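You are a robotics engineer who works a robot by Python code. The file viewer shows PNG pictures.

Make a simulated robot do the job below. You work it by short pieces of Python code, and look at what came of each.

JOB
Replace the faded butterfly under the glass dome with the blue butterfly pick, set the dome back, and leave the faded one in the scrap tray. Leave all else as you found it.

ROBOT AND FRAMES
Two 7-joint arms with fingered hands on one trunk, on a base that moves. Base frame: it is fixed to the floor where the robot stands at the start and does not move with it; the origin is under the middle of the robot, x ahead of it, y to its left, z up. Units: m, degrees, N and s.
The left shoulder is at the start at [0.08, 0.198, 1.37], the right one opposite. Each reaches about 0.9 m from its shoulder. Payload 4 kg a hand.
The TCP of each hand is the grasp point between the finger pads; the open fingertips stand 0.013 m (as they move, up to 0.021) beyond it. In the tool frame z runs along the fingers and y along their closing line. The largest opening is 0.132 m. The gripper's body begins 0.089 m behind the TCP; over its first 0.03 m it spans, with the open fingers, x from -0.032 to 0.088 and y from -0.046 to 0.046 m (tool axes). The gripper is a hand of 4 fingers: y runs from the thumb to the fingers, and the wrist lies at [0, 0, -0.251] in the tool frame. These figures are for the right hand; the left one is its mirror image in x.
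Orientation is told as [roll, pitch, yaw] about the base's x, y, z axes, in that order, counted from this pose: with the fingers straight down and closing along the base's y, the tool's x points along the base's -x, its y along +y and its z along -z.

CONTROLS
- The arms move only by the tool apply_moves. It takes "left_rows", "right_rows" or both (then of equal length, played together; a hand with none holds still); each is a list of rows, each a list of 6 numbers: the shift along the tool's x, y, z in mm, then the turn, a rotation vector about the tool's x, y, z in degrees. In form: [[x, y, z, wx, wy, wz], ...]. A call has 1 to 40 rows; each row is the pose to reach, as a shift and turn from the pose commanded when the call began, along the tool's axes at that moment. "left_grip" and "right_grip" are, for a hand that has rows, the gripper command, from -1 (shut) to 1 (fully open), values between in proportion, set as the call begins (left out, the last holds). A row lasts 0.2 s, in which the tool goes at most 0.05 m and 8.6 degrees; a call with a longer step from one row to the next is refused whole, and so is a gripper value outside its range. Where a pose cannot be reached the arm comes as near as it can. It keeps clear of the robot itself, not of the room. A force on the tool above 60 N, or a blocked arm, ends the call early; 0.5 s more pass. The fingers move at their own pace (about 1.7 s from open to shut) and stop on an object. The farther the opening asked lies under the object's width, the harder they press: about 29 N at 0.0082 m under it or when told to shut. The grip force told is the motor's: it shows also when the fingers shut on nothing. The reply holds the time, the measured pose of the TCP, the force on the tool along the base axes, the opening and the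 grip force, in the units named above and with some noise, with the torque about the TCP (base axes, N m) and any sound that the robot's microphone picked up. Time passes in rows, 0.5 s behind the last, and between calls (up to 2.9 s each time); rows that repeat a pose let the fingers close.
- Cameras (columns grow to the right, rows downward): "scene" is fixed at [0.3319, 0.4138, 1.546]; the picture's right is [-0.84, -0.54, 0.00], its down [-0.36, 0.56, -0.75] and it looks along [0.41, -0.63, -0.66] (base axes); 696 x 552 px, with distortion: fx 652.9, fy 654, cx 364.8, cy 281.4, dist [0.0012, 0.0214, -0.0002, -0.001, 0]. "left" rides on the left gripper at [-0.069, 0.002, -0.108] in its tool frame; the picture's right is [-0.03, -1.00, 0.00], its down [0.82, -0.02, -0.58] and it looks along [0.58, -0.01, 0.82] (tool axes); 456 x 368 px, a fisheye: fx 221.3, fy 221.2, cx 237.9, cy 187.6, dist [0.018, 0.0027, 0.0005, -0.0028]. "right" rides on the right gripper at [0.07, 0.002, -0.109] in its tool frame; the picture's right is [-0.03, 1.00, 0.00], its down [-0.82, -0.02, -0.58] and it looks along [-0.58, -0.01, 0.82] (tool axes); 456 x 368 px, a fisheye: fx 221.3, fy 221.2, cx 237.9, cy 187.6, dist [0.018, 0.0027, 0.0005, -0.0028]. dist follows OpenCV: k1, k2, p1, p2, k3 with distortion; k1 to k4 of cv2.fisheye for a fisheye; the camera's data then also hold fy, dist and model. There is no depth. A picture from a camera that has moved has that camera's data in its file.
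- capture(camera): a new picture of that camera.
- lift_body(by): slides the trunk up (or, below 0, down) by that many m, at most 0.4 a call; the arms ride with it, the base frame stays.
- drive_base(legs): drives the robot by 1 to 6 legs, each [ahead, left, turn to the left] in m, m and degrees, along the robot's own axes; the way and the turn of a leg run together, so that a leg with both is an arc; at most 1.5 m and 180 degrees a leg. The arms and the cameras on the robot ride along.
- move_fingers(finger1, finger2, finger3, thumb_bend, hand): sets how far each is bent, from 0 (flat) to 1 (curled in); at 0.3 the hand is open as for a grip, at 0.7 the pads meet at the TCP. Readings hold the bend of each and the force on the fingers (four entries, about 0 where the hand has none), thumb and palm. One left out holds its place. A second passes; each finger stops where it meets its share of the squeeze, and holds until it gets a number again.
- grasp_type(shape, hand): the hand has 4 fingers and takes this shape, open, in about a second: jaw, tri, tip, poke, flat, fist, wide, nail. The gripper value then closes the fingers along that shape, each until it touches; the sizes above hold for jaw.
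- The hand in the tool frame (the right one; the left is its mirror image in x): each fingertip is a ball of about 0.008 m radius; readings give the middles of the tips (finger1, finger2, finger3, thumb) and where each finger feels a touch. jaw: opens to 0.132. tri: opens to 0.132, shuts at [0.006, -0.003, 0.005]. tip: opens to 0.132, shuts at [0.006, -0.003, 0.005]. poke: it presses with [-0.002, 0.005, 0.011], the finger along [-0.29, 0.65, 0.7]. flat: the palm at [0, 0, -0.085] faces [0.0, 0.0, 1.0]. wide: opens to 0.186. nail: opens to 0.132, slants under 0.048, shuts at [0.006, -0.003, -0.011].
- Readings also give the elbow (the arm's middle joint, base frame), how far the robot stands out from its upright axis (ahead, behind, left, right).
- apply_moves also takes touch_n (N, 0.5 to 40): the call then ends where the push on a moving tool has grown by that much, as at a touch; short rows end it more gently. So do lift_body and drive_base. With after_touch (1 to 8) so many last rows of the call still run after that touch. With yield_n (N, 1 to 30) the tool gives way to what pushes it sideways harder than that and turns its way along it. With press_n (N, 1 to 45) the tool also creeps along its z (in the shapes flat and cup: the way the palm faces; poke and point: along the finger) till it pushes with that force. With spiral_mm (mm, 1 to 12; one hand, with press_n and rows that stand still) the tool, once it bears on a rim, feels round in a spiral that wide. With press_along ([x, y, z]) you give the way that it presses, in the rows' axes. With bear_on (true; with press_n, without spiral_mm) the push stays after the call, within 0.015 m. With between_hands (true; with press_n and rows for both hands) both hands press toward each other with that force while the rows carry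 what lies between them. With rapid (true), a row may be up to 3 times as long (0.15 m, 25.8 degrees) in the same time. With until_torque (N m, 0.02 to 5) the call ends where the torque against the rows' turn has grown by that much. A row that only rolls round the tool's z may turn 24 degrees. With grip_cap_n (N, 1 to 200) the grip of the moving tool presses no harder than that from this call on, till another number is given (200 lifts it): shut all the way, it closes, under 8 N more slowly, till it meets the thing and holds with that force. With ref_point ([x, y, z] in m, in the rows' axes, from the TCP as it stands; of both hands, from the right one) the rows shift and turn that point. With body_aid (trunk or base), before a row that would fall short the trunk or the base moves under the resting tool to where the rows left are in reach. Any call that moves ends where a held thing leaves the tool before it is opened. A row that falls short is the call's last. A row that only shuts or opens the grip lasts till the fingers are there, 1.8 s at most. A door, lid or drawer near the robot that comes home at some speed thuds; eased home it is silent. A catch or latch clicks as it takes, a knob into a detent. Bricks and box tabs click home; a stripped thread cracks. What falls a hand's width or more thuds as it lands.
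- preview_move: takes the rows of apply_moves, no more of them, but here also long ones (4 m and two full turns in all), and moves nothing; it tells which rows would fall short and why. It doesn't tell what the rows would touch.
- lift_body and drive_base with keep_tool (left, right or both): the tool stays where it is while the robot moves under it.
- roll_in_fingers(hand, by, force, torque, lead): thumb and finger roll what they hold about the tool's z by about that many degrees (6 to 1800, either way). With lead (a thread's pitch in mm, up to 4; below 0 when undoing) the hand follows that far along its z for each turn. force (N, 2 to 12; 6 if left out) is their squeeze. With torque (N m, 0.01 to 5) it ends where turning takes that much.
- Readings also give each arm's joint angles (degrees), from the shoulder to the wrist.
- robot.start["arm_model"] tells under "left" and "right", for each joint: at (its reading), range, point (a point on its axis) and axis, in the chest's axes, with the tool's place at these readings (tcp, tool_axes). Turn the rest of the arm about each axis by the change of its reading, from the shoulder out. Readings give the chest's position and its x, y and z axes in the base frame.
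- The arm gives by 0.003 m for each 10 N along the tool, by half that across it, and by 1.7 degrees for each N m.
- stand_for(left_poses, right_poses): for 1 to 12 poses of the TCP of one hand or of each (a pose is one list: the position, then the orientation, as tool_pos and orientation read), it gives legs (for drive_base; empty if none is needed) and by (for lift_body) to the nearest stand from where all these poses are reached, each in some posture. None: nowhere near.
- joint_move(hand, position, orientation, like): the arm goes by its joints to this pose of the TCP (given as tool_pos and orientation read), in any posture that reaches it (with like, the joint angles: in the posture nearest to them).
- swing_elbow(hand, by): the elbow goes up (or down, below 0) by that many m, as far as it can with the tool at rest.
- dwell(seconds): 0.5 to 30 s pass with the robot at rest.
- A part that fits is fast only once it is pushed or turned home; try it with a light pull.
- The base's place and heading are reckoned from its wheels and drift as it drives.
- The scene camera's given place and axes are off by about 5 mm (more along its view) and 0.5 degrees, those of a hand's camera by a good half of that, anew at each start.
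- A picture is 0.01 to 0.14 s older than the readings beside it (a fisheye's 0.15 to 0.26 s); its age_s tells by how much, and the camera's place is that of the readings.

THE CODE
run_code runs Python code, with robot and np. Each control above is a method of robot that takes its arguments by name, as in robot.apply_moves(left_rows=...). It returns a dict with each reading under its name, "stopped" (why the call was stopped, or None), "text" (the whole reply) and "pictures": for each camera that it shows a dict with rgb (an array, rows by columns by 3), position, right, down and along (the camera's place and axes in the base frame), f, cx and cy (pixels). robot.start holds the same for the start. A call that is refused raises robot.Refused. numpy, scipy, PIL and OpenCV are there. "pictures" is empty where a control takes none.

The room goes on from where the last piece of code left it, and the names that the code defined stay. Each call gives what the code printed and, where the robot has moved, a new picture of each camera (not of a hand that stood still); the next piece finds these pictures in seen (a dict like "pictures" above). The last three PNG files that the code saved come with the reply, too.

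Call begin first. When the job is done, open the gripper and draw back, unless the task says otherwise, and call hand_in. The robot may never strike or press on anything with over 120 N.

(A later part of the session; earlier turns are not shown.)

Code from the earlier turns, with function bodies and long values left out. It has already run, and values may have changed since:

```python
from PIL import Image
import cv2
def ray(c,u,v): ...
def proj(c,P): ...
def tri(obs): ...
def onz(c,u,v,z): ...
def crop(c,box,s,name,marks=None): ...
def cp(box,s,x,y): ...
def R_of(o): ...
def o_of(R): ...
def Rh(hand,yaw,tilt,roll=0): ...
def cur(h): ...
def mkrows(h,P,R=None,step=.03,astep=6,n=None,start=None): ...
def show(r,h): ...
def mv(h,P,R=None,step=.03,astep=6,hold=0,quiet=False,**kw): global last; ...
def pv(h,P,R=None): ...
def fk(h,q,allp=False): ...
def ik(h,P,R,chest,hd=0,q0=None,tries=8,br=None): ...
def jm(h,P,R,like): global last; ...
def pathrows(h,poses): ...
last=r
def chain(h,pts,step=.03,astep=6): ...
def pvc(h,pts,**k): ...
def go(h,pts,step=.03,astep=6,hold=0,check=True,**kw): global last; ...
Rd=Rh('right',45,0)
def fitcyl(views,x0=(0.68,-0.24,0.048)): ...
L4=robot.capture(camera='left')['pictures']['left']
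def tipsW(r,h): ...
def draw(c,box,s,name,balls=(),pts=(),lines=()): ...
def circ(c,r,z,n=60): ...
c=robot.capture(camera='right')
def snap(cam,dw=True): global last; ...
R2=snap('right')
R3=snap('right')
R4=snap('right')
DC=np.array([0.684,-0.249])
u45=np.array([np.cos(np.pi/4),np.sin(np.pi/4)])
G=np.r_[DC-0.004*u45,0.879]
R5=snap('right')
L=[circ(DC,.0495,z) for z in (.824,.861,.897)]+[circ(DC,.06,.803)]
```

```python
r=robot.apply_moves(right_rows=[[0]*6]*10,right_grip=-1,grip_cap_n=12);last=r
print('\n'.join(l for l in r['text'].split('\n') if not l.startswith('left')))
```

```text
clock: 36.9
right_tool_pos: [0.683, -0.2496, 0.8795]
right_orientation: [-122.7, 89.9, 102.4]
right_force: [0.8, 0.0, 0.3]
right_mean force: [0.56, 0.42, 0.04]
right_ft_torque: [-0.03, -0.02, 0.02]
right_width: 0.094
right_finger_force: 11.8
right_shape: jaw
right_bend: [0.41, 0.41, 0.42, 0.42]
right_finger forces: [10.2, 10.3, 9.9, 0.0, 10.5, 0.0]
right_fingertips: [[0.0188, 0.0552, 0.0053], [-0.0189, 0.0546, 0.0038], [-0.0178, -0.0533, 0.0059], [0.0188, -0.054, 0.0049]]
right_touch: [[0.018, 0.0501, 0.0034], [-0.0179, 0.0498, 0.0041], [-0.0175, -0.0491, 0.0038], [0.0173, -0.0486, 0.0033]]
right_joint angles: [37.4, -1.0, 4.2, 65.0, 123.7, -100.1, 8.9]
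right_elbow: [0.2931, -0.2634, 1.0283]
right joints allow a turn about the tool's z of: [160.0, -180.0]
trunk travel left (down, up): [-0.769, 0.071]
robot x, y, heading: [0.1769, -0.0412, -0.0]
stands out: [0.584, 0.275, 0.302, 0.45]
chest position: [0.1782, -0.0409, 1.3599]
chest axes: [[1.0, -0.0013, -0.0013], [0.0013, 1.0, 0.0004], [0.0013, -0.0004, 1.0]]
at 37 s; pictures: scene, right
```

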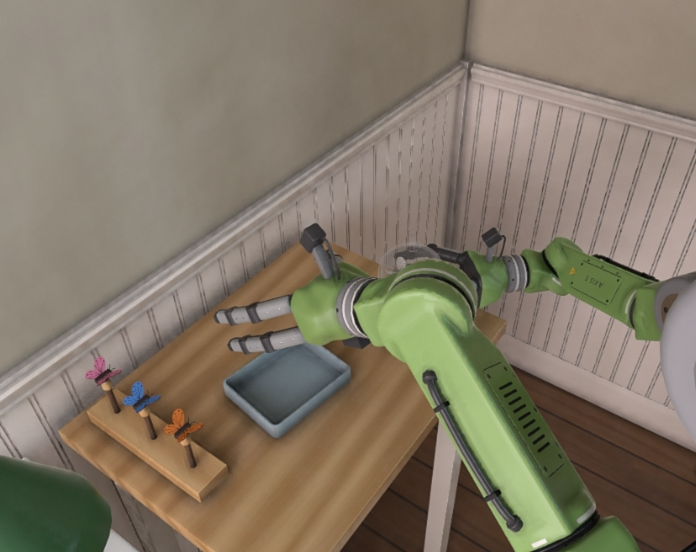

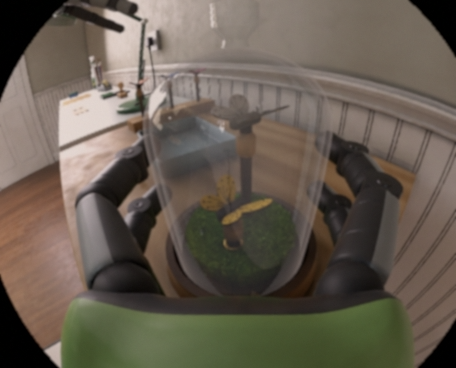

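```python
R6=snap('right');DOME_P,DOME_R=cur('right');print(DOME_P,DOME_R)
def rel(h,d,step=.005,hold=0,**kw):
    global last
    P,R=cur(h);v=R.T@np.array(d,float)*1000;n=int(max(1,np.ceil(np.linalg.norm(d)/step-1e-6)))
    rows=[list(np.r_[v*i/n,0,0,0]) for i in range(1,n+1)];rows+=[rows[-1]]*hold
    if 'grip' in kw: kw[h+'_grip']=kw.pop('grip')
    r=robot.apply_moves(**{h+'_rows':rows},**kw);last=r;show(r,h)
    for k in r:
        if 'sound' in k or (k.startswith(h) and ('mean' in k or 'touch' in k or 'finger forces' in k)): print('   ',k,r[k])
    return r
rel('right',[0,0,.02],step=.003,hold=4)
R7=snap('right');crop(R7,(80,0,400,310),3,'a.png')
```

```text
[ 0.683  -0.2496  0.8795] [[ 0.0008  0.7083  0.7059]
 [-0.0034 -0.7059  0.7083]
 [ 1.     -0.0029  0.0019]]
stopped None | right pos [0.6829, -0.2503, 0.9001] ori [-106.1, 89.9, 118.9] F [0.2, -0.9, -2.8] w 0.093 grip 11.8 J [37.6, -4.0, 6.5, 69.9, 123.1, -100.0, 13.1]
    right_mean force [-0.11, -0.05, -2.37]
    right_finger forces [10.1, 10.0, 9.3, 0.0, 10.6, 0.1]
    right_touch [[0.0181, 0.0497, 0.0039], [-0.0182, 0.0491, 0.0053], [-0.0185, -0.0482, 0.0046], [0.0174, -0.049, 0.0005]]
at 40 s; pictures: scene, right, a.png
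```

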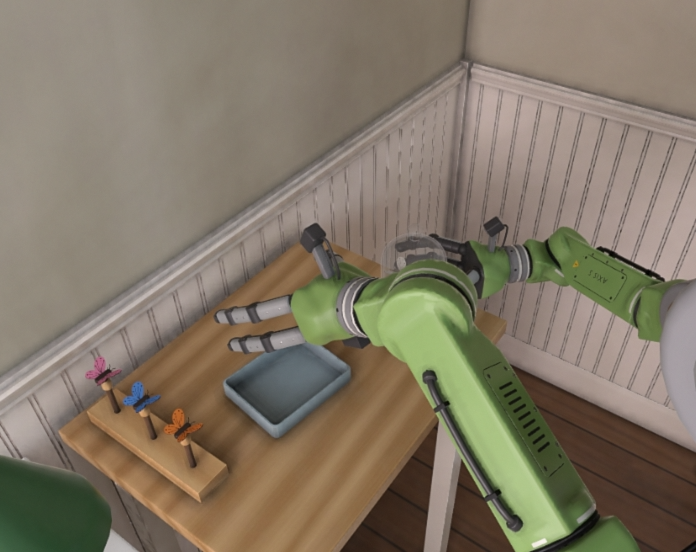

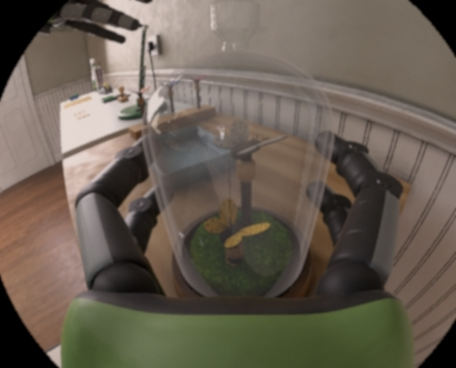

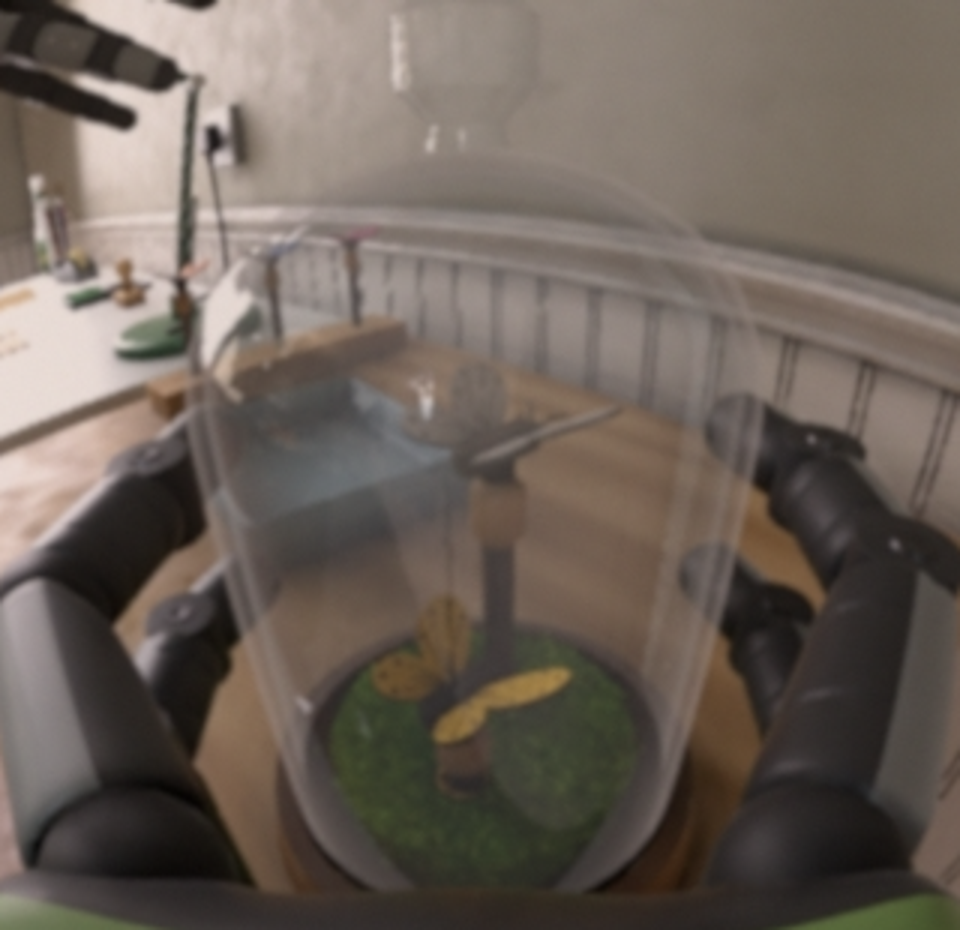

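```python
rel('right',[0,0,.06],step=.005,hold=2)
R8=snap('right')
rel('right',[DOME_P[0]-cur('right')[0][0],DOME_P[1]-cur('right')[0][1],.075],step=.005,hold=3)
R9=snap('right');crop(R9,(80,0,400,310),3,'a.png')
```

```text
stopped None | right pos [0.6834, -0.249, 0.9579] ori [-88.8, 89.9, 136.2] F [-0.1, -0.3, -1.8] w 0.093 grip 12.1 J [37.3, -10.4, 12.6, 81.4, 121.3, -99.2, 24.1]
    right_mean force [-0.09, -0.15, -2.18]
    right_finger forces [10.2, 10.0, 9.3, 0.0, 10.5, 0.0]
    right_touch [[0.0172, 0.0507, 0.0035], [-0.0184, 0.0485, 0.005], [-0.0179, -0.0468, 0.0033], [0.0179, -0.0493, 0.0013]]
stopped None | right pos [0.6827, -0.2517, 1.0341] ori [-100.2, 89.8, 125.0] F [-0.6, 0.9, -2.0] w 0.093 grip 11.8 J [37.6, -15.3, 19.8, 92.6, 119.8, -99.6, 37.8]
    right_mean force [0.23, 0.41, -2.18]
    right_finger forces [9.9, 10.0, 9.4, 0.0, 10.4, 0.0]
    right_touch [[0.0179, 0.0502, 0.0035], [-0.0179, 0.0493, 0.0053], [-0.0177, -0.0477, 0.0044], [0.0179, -0.0482, 0.0013]]
at 48 s; pictures: scene, right, a.png
```

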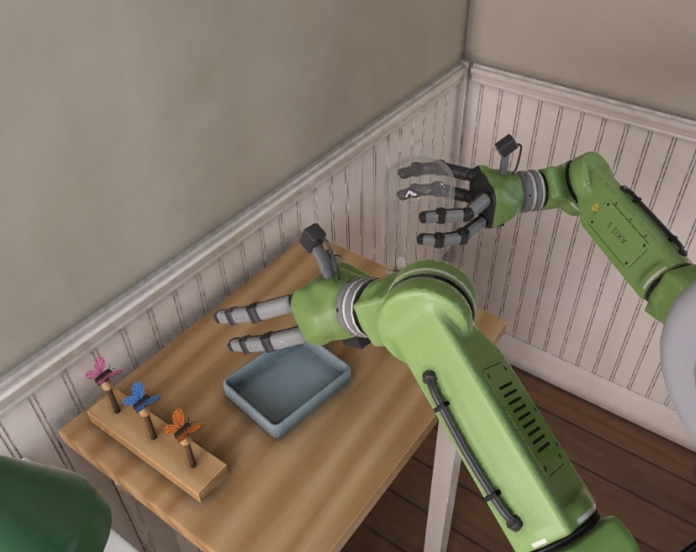

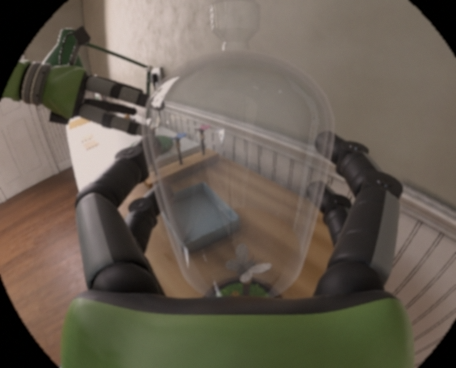

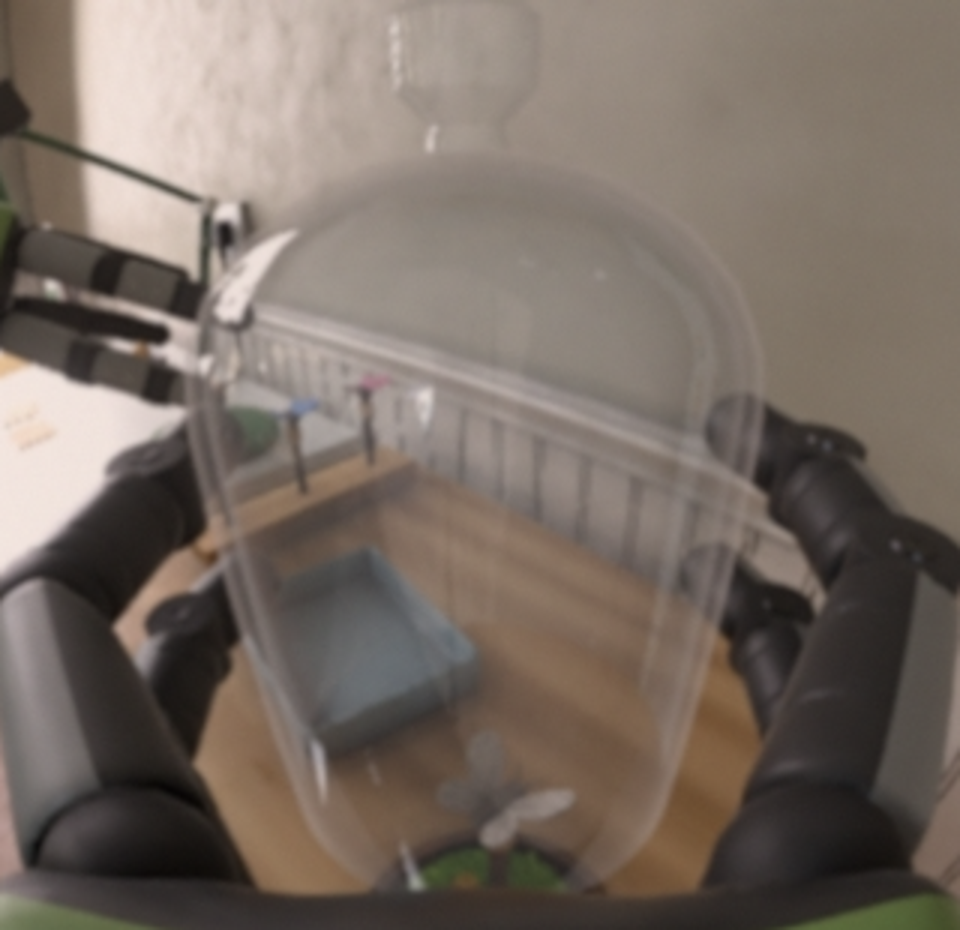

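```python
Rp=Rh('right',50,0)
go('right',[([0.855,-0.27,1.035],Rp),([0.855,-0.27,0.90],None)],step=.015,hold=2)
print(last['right_finger forces'],last['right_mean force'])
```

```text
right hand would fall short: row 19, 20, 21 (row 19: the arm is stretched; short by 0.004 m and 0.0 degrees; the last pose is in reach with the trunk moved by -0.15 m; with body_aid the robot looks for a place from which the rows are in reach)
[10.0, 9.8, 9.5, 0.1, 10.4, 0.1] [0.0, -0.06, -2.08]
at 48 s; pictures: scene
```

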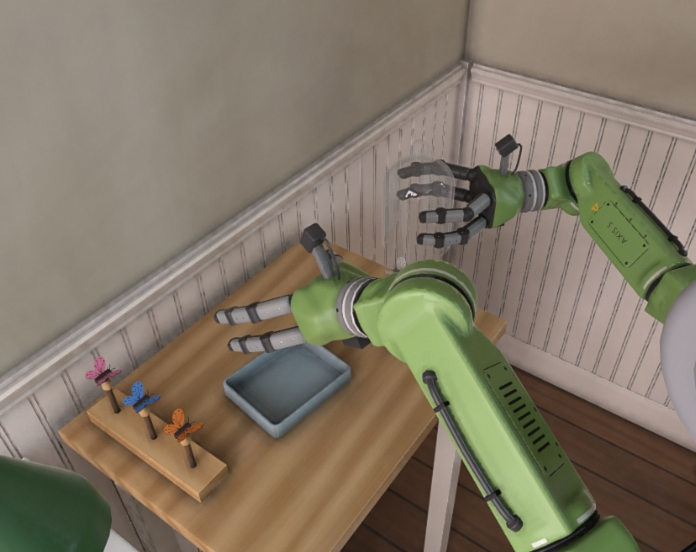

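```python
r=robot.lift_body(by=-0.12,keep_tool='both');last=r;show(r,'right');show(r,'left');print(r['chest position'])
if pvc('right',[([0.855,-0.27,1.035],Rp),([0.855,-0.27,0.86],None)],step=.015):
    go('right',[([0.855,-0.27,1.035],Rp),([0.855,-0.27,0.90],None)],step=.015,hold=2)
    print(last['right_finger forces'],last['right_mean force'])
```

```text
stopped None | right pos [0.6821, -0.2514, 1.0357] ori [-96.7, 89.9, 128.2] F [0.3, -1.0, -2.5] w 0.0928 grip 12.0 J [37.7, -13.0, 23.1, 108.6, 117.7, -100.8, 60.1]
stopped None | left pos [0.7214, 0.002, 1.0329] ori [0.1, -60.1, -11.8] F [-0.6, -0.2, -0.6] w 0.1319 grip 0.1 J [-23.9, -22.9, 49.7, 111.2, 141.0, 94.1, -109.9]
[0.1791, -0.0408, 1.2451]
every row is in reach
every row is in reach
stopped None | right pos [0.8567, -0.2688, 0.9001] ori [108.0, 90.0, -22.2] F [-0.4, -0.2, -1.9] w 0.0924 grip 12.5 J [27.2, 26.0, 3.9, 54.9, 118.7, -92.1, 21.8]
[10.5, 9.8, 9.9, 0.0, 10.3, 0.0] [0.16, -0.27, -2.7]
at 56 s; pictures: scene, right
```

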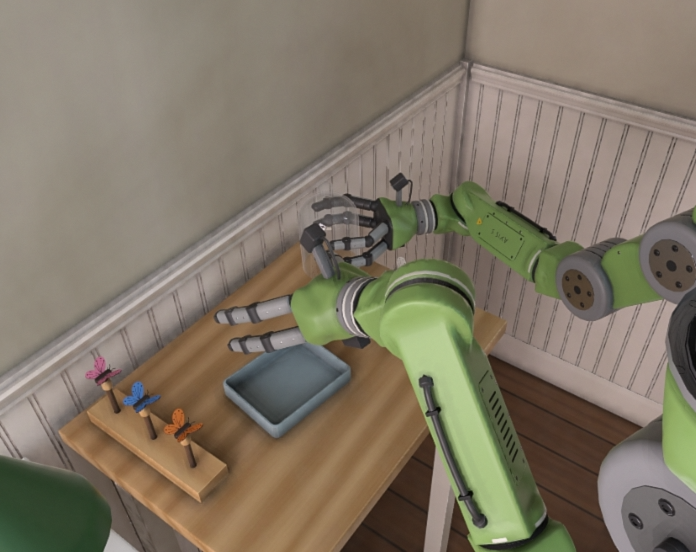

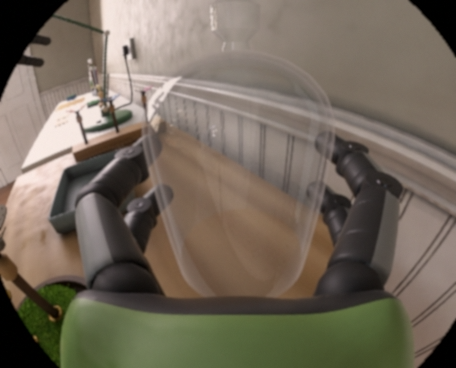

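```python
rel('right',[0,0,-.018],step=.003)
r=rel('right',[0,0,-.03],step=.001,touch_n=2)
last=robot.dwell(seconds=1);show(last,'right');print(last['right_mean force'])
L5=snap('left',False);crop(L5,(256,60,456,300),4,'a.png')
```

```text
stopped None | right pos [0.8565, -0.2701, 0.8827] ori [140.1, 89.9, 9.9] F [0.6, 0.8, -2.2] w 0.0924 grip 12.5 J [27.1, 28.2, 1.8, 50.7, 119.7, -92.3, 17.7]
    right_finger forces [10.5, 9.9, 10.0, 0.1, 10.3, 0.0]
    right_touch [[0.0176, 0.0494, 0.0042], [-0.0176, 0.0506, 0.0046], [-0.0177, -0.0478, 0.0034], [0.0175, -0.0495, 0.0011]]
stopped stopped in row 20 (right hand): the force on the tool changed by as much as was asked; the commanded pose now lies on the row's line, as far along as the tool got | right pos [0.8574, -0.2699, 0.8661] ori [150.3, 90.0, 20.1] F [0.5, 1.2, -1.2] w 0.0923 grip 11.9 J [27.2, 30.8, -0.5, 46.2, 120.8, -92.6, 13.6]
    right_finger forces [10.5, 10.0, 9.9, 0.1, 10.5, 0.0]
    right_touch [[0.0184, 0.0502, 0.0038], [-0.0182, 0.0503, 0.0036], [-0.0186, -0.0479, 0.0037], [0.0177, -0.0493, 0.0004]]
stopped None | right pos [0.8574, -0.2699, 0.8661] ori [154.8, 89.9, 24.5] F [-0.1, 0.0, -2.3] w 0.0923 grip 11.9 J [27.2, 30.7, -0.5, 46.2, 120.8, -92.6, 13.6]
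[0.03, -0.19, -1.47]
at 64 s; pictures: scene, right, a.png
```

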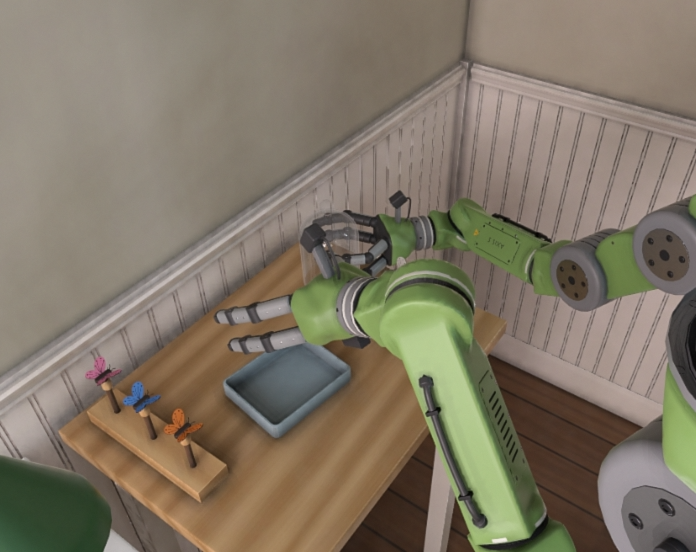

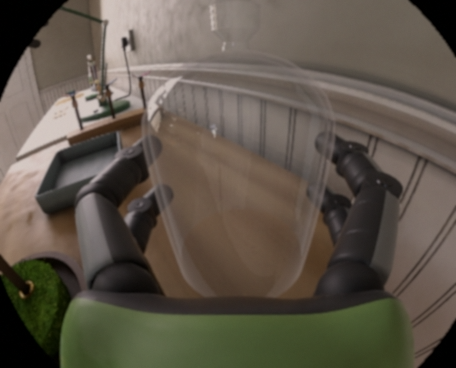

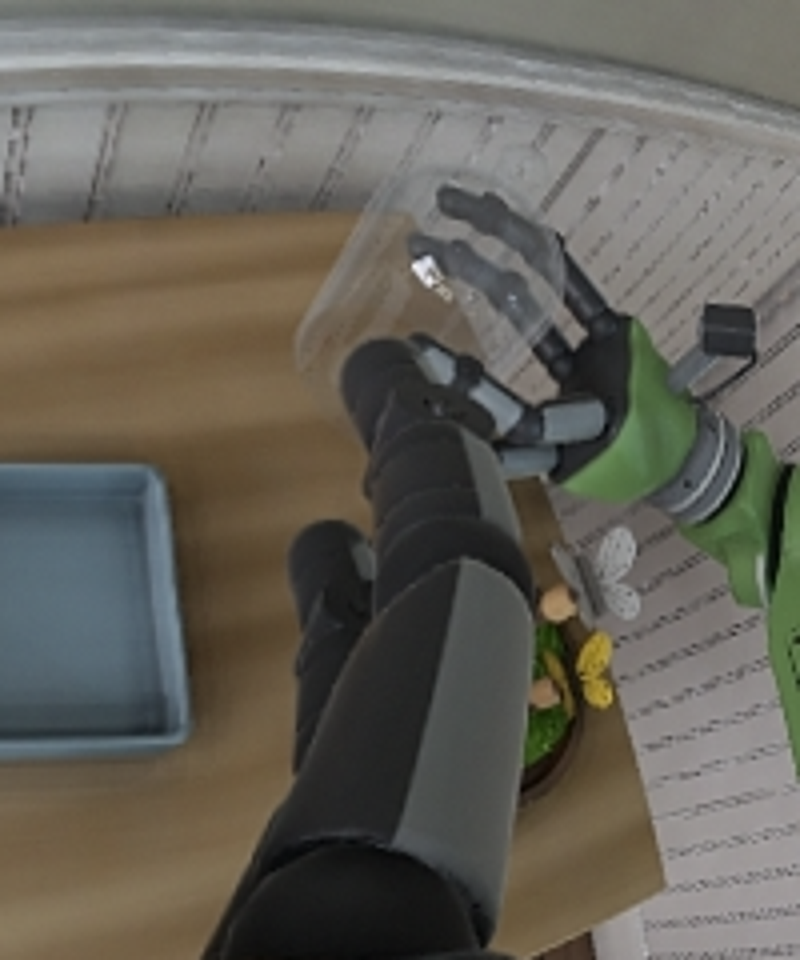

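```python
rel('right',[0,0,-.0006],hold=4)
PARK_P,PARK_R=cur('right');RP0=snap('right')
r=robot.apply_moves(right_rows=[[0]*6]*5,right_grip=1);last=r;show(r,'right')
RP1=snap('right')
up=np.array([np.cos(np.radians(50)),np.sin(np.radians(50)),0])
go('right',[(PARK_P-0.02*up+[0,0,.02],None),(PARK_P-0.09*up+[0,0,.14],None)],step=.012)
```

```text
stopped None | right pos [0.855, -0.2698, 0.8648] ori [160.0, 89.8, 29.7] F [0.0, -1.8, 0.6] w 0.0923 grip 11.5 J [27.2, 30.7, -0.6, 46.1, 121.0, -92.6, 13.3]
    right_mean force [0.27, -1.09, 0.56]
    right_finger forces [10.4, 10.4, 9.9, 0.0, 10.1, 0.0]
    right_touch [[0.0184, 0.0505, 0.0044], [-0.0176, 0.0507, 0.0042], [-0.0178, -0.0484, 0.0048], [0.0174, -0.0494, -0.0001]]
stopped None | right pos [0.8549, -0.2706, 0.8642] ori [109.9, 89.8, -20.4] F [0.3, 0.1, 0.0] w 0.1314 grip 0.0 J [27.2, 30.7, -0.6, 46.1, 120.8, -92.6, 13.4]
every row is in reach
stopped None | right pos [0.7983, -0.3383, 1.006] ori [73.4, 89.9, -56.8] F [0.3, -0.3, 0.3] w 0.1314 grip 0.1 J [37.6, 17.3, 16.2, 71.2, 123.0, -106.1, 48.2]
at 72 s; pictures: scene, right
```

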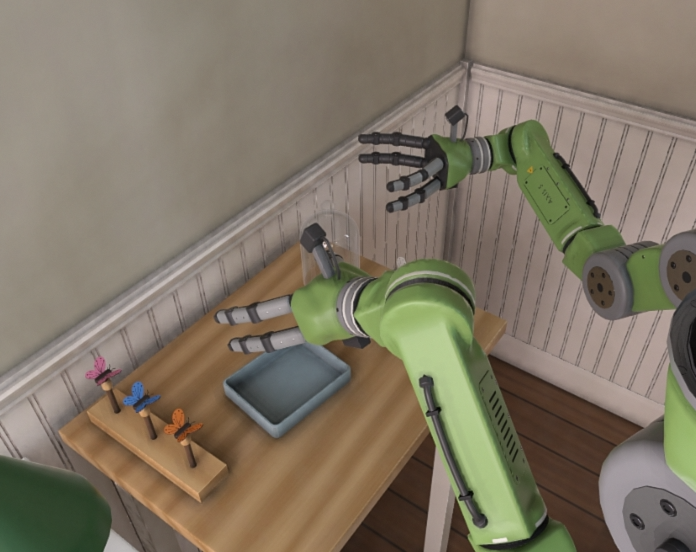

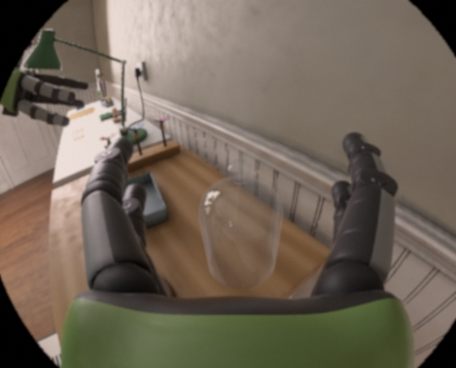

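```python
go('right',[([0.74,-0.40,1.0],Rh('right',65,0)),([0.72,-0.39,0.94],Rh('right',68,0))],step=.02)
for sh in ('tri','tip'):
    r=robot.grasp_type(shape=sh,hand='left');last=r;print(sh,r['left_fingertips'],r['left_bend'],r['left_width'])
    r=robot.apply_moves(left_rows=[[0]*6]*8,left_grip=-0.7);last=r;print(sh,r['left_fingertips'],r['left_bend'],r['left_width'])
    Image.fromarray(np.hstack([cv2.resize(robot.capture(camera='left')['pictures']['left']['rgb'],None,fx=1.5,fy=1.5),cv2.resize(robot.capture(camera='scene')['pictures']['scene']['rgb'][200:384,200:400],None,fx=3,fy=3)])).save(sh+'.png')
```

```text
every row is in reach
stopped None | right pos [0.7204, -0.3918, 0.94] ori [-151.8, 89.8, 96.3] F [0.4, 0.6, -1.3] w 0.1314 grip 0.0 J [46.1, 34.2, 6.7, 44.4, 151.3, -151.7, 58.1]
tri [[-0.0178, 0.0739, 0.0048], [0.0167, 0.0743, 0.0043], [0.0183, -0.0743, 0.0061], [-0.0173, -0.0738, 0.0052]] [0.3, 0.3, 0.3, 0.3] 0.1319
tri [[-0.0183, 0.0184, 0.0039], [0.0182, 0.0179, 0.0045], [0.0175, -0.0176, 0.0049], [-0.0177, -0.0179, 0.0056]] [0.64, 0.64, 0.64, 0.64] 0.0194
tip [[-0.0183, 0.0726, 0.0064], [0.0181, 0.0732, 0.0058], [0.0176, -0.073, 0.0057], [-0.0191, -0.0725, 0.0065]] [0.31, 0.31, 0.31, 0.33] 0.1234
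tip [[-0.018, 0.0183, 0.0052], [0.0181, 0.0182, 0.0045], [0.0177, -0.017, 0.0047], [-0.0177, -0.0184, 0.0052]] [0.64, 0.64, 0.64, 0.64] 0.0199
at 83 s; pictures: scene, right, left, tri.png, tip.png
```

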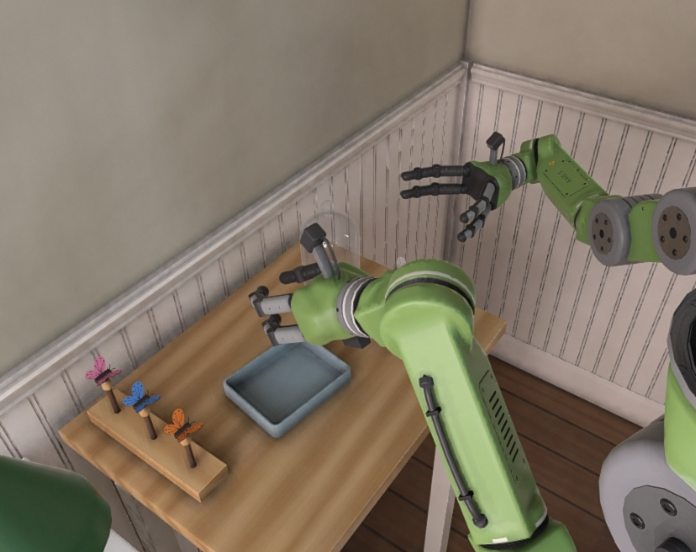

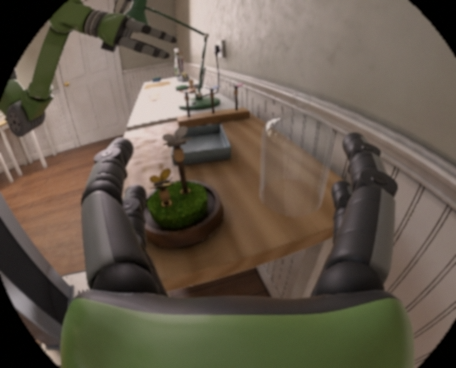

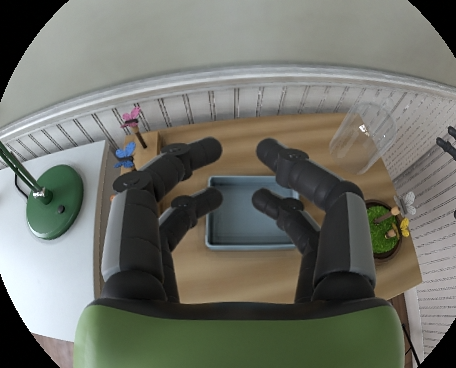

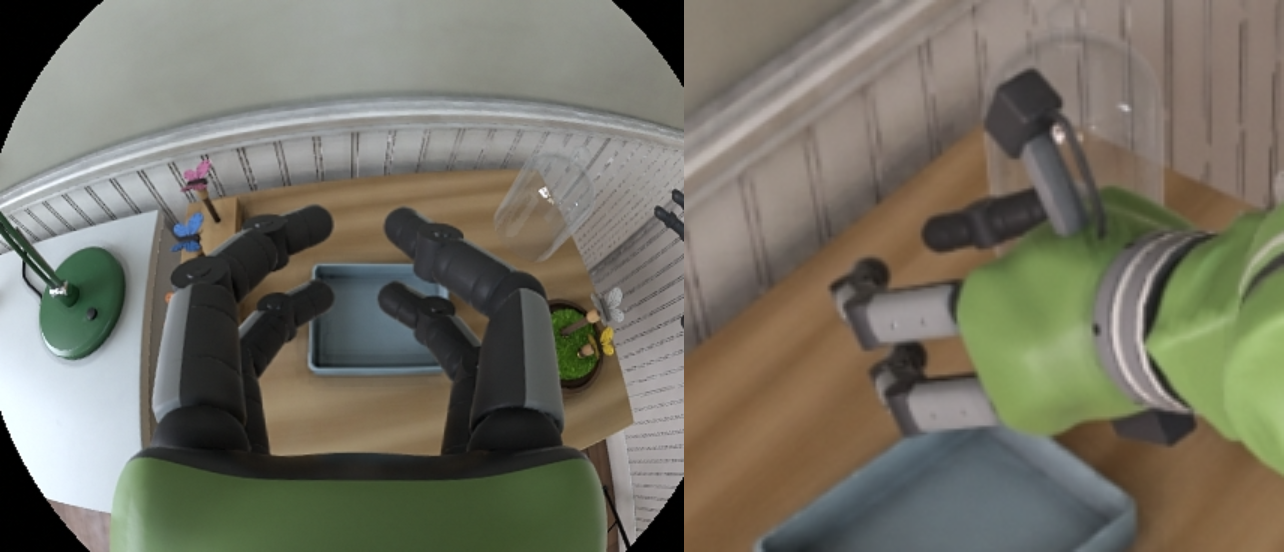

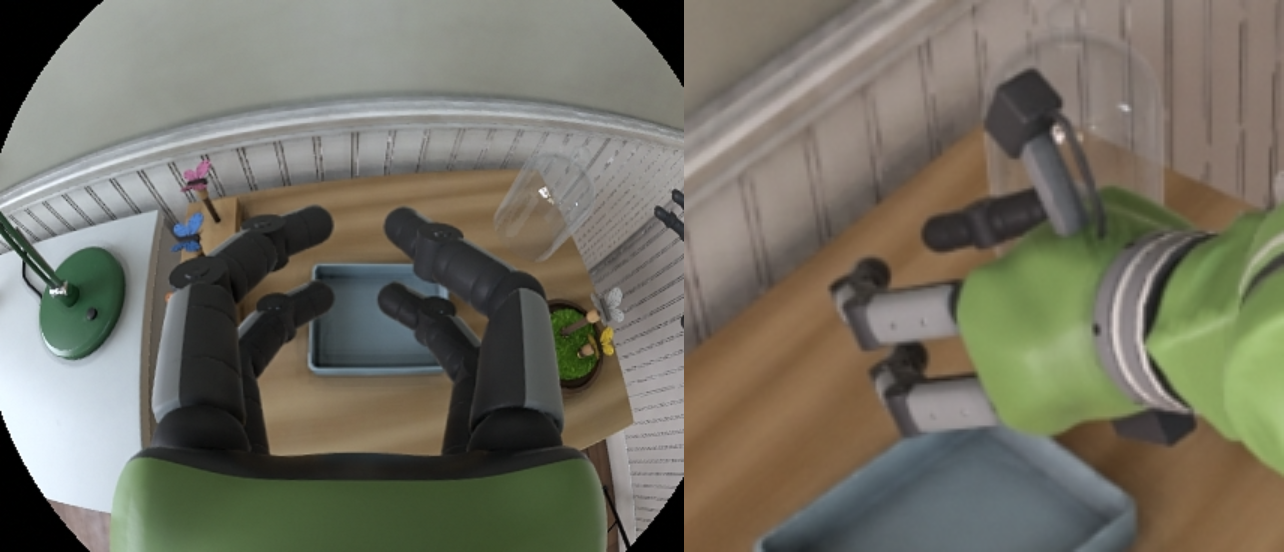

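```python
r=robot.grasp_type(shape='jaw',hand='left');last=r
for b in (0.85,1.0):
    r=robot.move_fingers(finger1=b,thumb_bend=b,finger2=0.6,finger3=0.6,hand='left');last=r
    last=robot.dwell(seconds=1.5);print(b,last['left_fingertips'],last['left_bend'],last['left_finger forces'])
RO=snap('right');LA=snap('left',False)
crop(RO,(20,0,240,260),4,'a.png');crop(LA,(80,80,400,320),3,'b.png')
```

```text
0.85 [[-0.0182, 0.0118, 0.0049], [0.0184, 0.0255, 0.0072], [0.0181, -0.023, 0.0046], [-0.0177, 0.0134, -0.0152]] [0.68, 0.6, 0.6, 0.83] [0.0, 0.0, 0.0, 0.0, 0.1, 0.1]
1.0 [[-0.0181, 0.0065, -0.0078], [0.0184, 0.0255, 0.0072], [0.0181, -0.023, 0.0046], [-0.0178, 0.0247, -0.0359]] [0.74, 0.6, 0.6, 0.95] [0.1, 0.1, 0.1, 0.0, 0.0, 0.0]
at 90 s; pictures: scene, a.png, b.png
```

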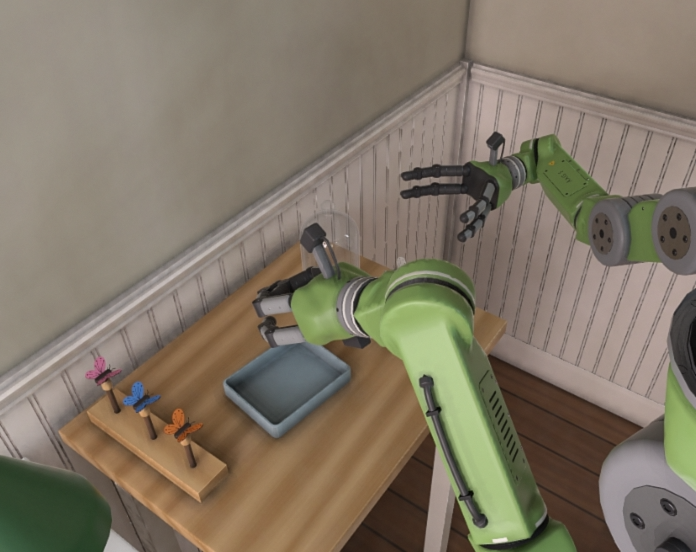

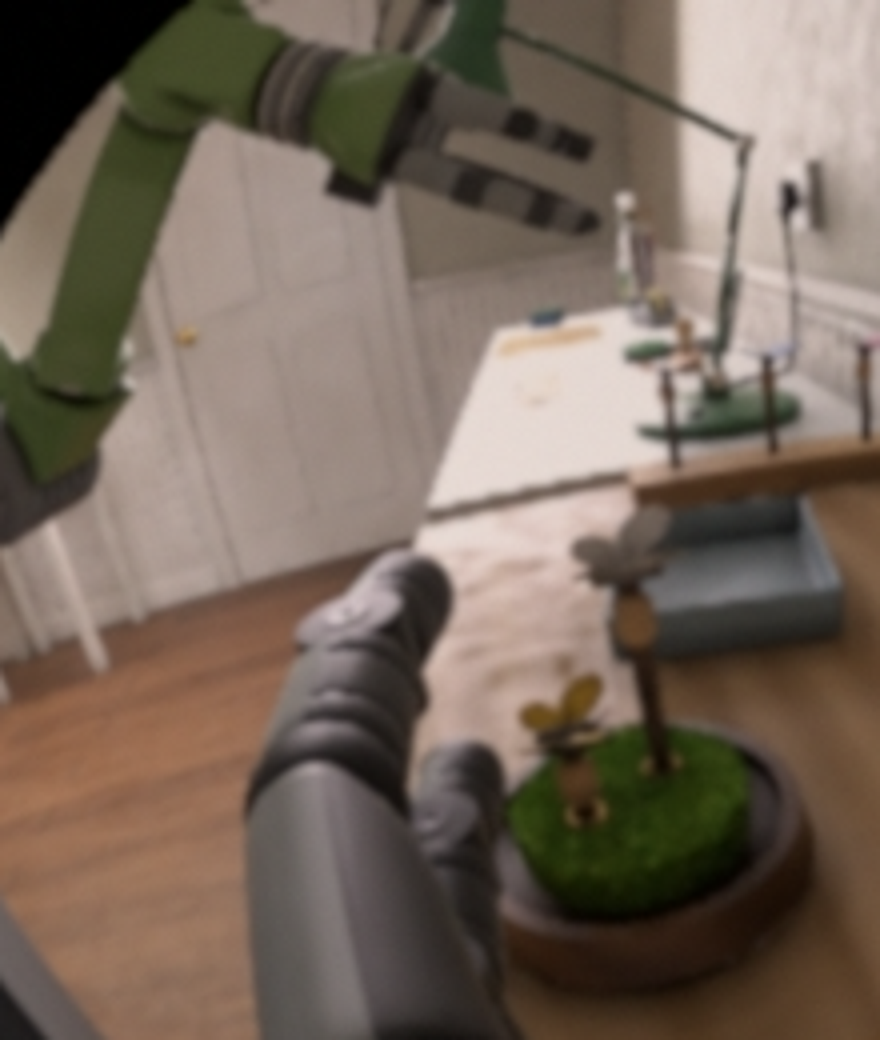

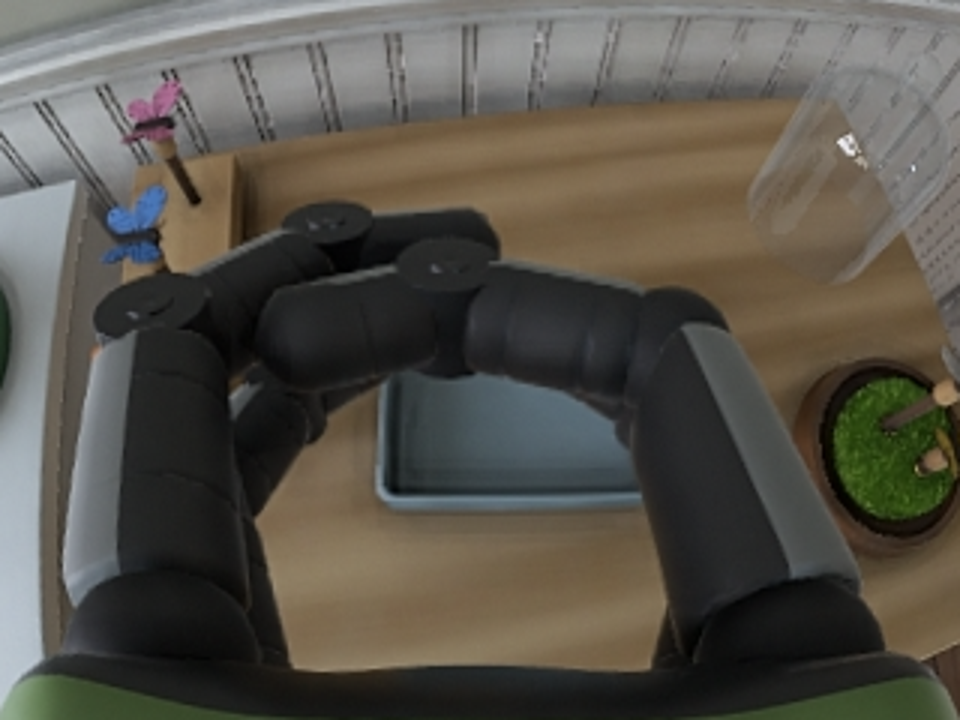

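```python
r=robot.move_fingers(finger1=0.3,thumb_bend=0.3,hand='left');last=r
r=robot.grasp_type(shape='jaw',hand='left');last=r
last=robot.dwell(seconds=1);print(last['left_fingertips'])
print('box',onz(RO,*cp((20,0),4,350,205),1.03), [np.round(cur('left')[1].T@(o+d*t-cur('left')[0]),3) for o,d in [ray(RO,*cp((20,0),4,372,207))] for t in (.45,.48,.5,.52,.55)])
print([np.round(cur('left')[1].T@(o+d*t-cur('left')[0]),3) for o,d in [ray(RO,*cp((20,0),4,328,192))] for t in (.45,.48,.5,.52,.55)])
for pts in ([([0.68,-0.16,1.0],Rh('left',-30,20))],[([0.68,-0.2,1.0],Rh('left',-35,20))],[([0.64,-0.2,0.98],Rh('left',-30,15))],[([0.66,-0.17,0.98],Rh('left',-25,10))]): pvc('left',pts)
```

```text
[[-0.0176, 0.0741, 0.0051], [0.018, 0.0742, 0.0047], [0.0172, -0.0749, 0.0046], [-0.0178, -0.0747, 0.0056]]
box [ 0.6358 -0.2082  1.03  ] [array([ 0.039, -0.069, -0.081]), array([ 0.042, -0.04 , -0.09 ]), array([ 0.044, -0.021, -0.097]), array([ 0.047, -0.003, -0.103]), array([ 0.05 ,  0.026, -0.113])]
[array([ 0.038, -0.076, -0.101]), array([ 0.041, -0.048, -0.112]), array([ 0.043, -0.03 , -0.12 ]), array([ 0.045, -0.011, -0.127]), array([ 0.048,  0.016, -0.138])]
every row is in reach
every row is in reach
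every row is in reach
every row is in reach
at 93 s; pictures: scene, left
```

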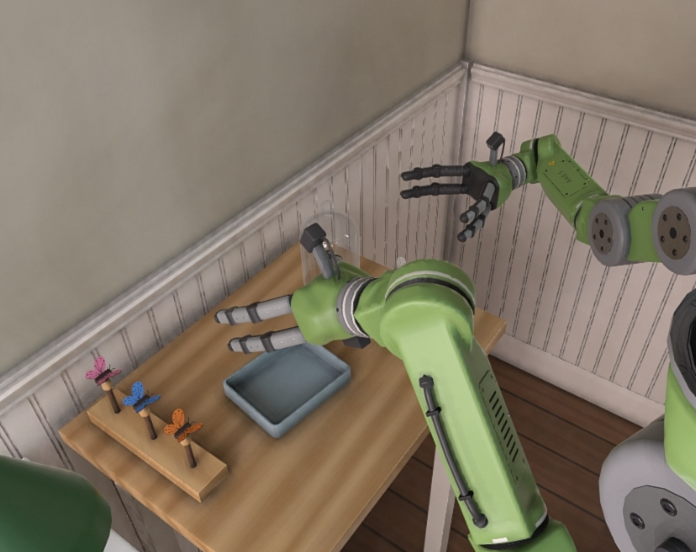

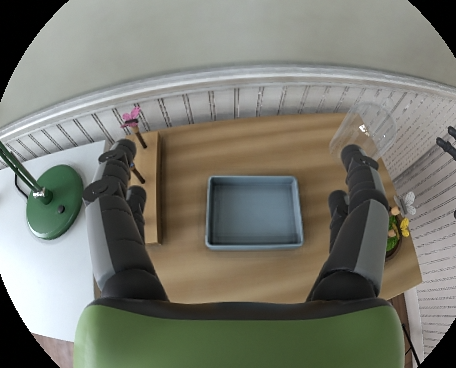

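```python
V=[]
for P,y,t in [([0.69,-0.20,0.985],-40,25),([0.70,-0.24,0.985],-20,45),([0.64,-0.20,0.965],-30,10)]:
    if go('left',[(P,Rh('left',y,t))],step=.02) is not None:
        V.append(snap('left'))
def around(c,P,w,h,s,name,**k):
    q=proj(c,P);box=(int(q[0]-w/2),int(q[1]-h/2));box=(box[0],box[1],box[0]+w,box[1]+h);draw(c,box,s,name,**k);print(name,box,s);return box
BX=[around(c,[.684,-.249,.875],130,150,7,'abc'[i]+'.png') for i,c in enumerate(V)]
```

```text
every row is in reach
stopped None | left pos [0.6908, -0.1991, 0.9839] ori [-0.2, -64.8, -40.1] F [-0.2, -0.3, 0.2] w 0.1318 grip 0.1 J [-38.9, -13.8, 38.3, 101.3, 161.5, 71.4, -110.9]
every row is in reach
stopped None | left pos [0.699, -0.2399, 0.986] ori [0.2, -45.3, -19.8] F [-0.2, 0.0, 0.6] w 0.1318 grip 0.1 J [-51.0, 5.8, 45.8, 77.0, 124.3, 106.5, -99.8]
every row is in reach
stopped None | left pos [0.6386, -0.2017, 0.9639] ori [-2.0, -79.6, -28.2] F [0.2, 1.1, 0.5] w 0.1318 grip 0.2 J [-54.5, -21.7, 27.8, 106.5, 128.9, 47.3, -66.0]
a.png (209, 137, 339, 287) 7
b.png (184, 136, 314, 286) 7
c.png (189, 123, 319, 273) 7
at 101 s; pictures: scene, left, a.png, b.png, c.png
```

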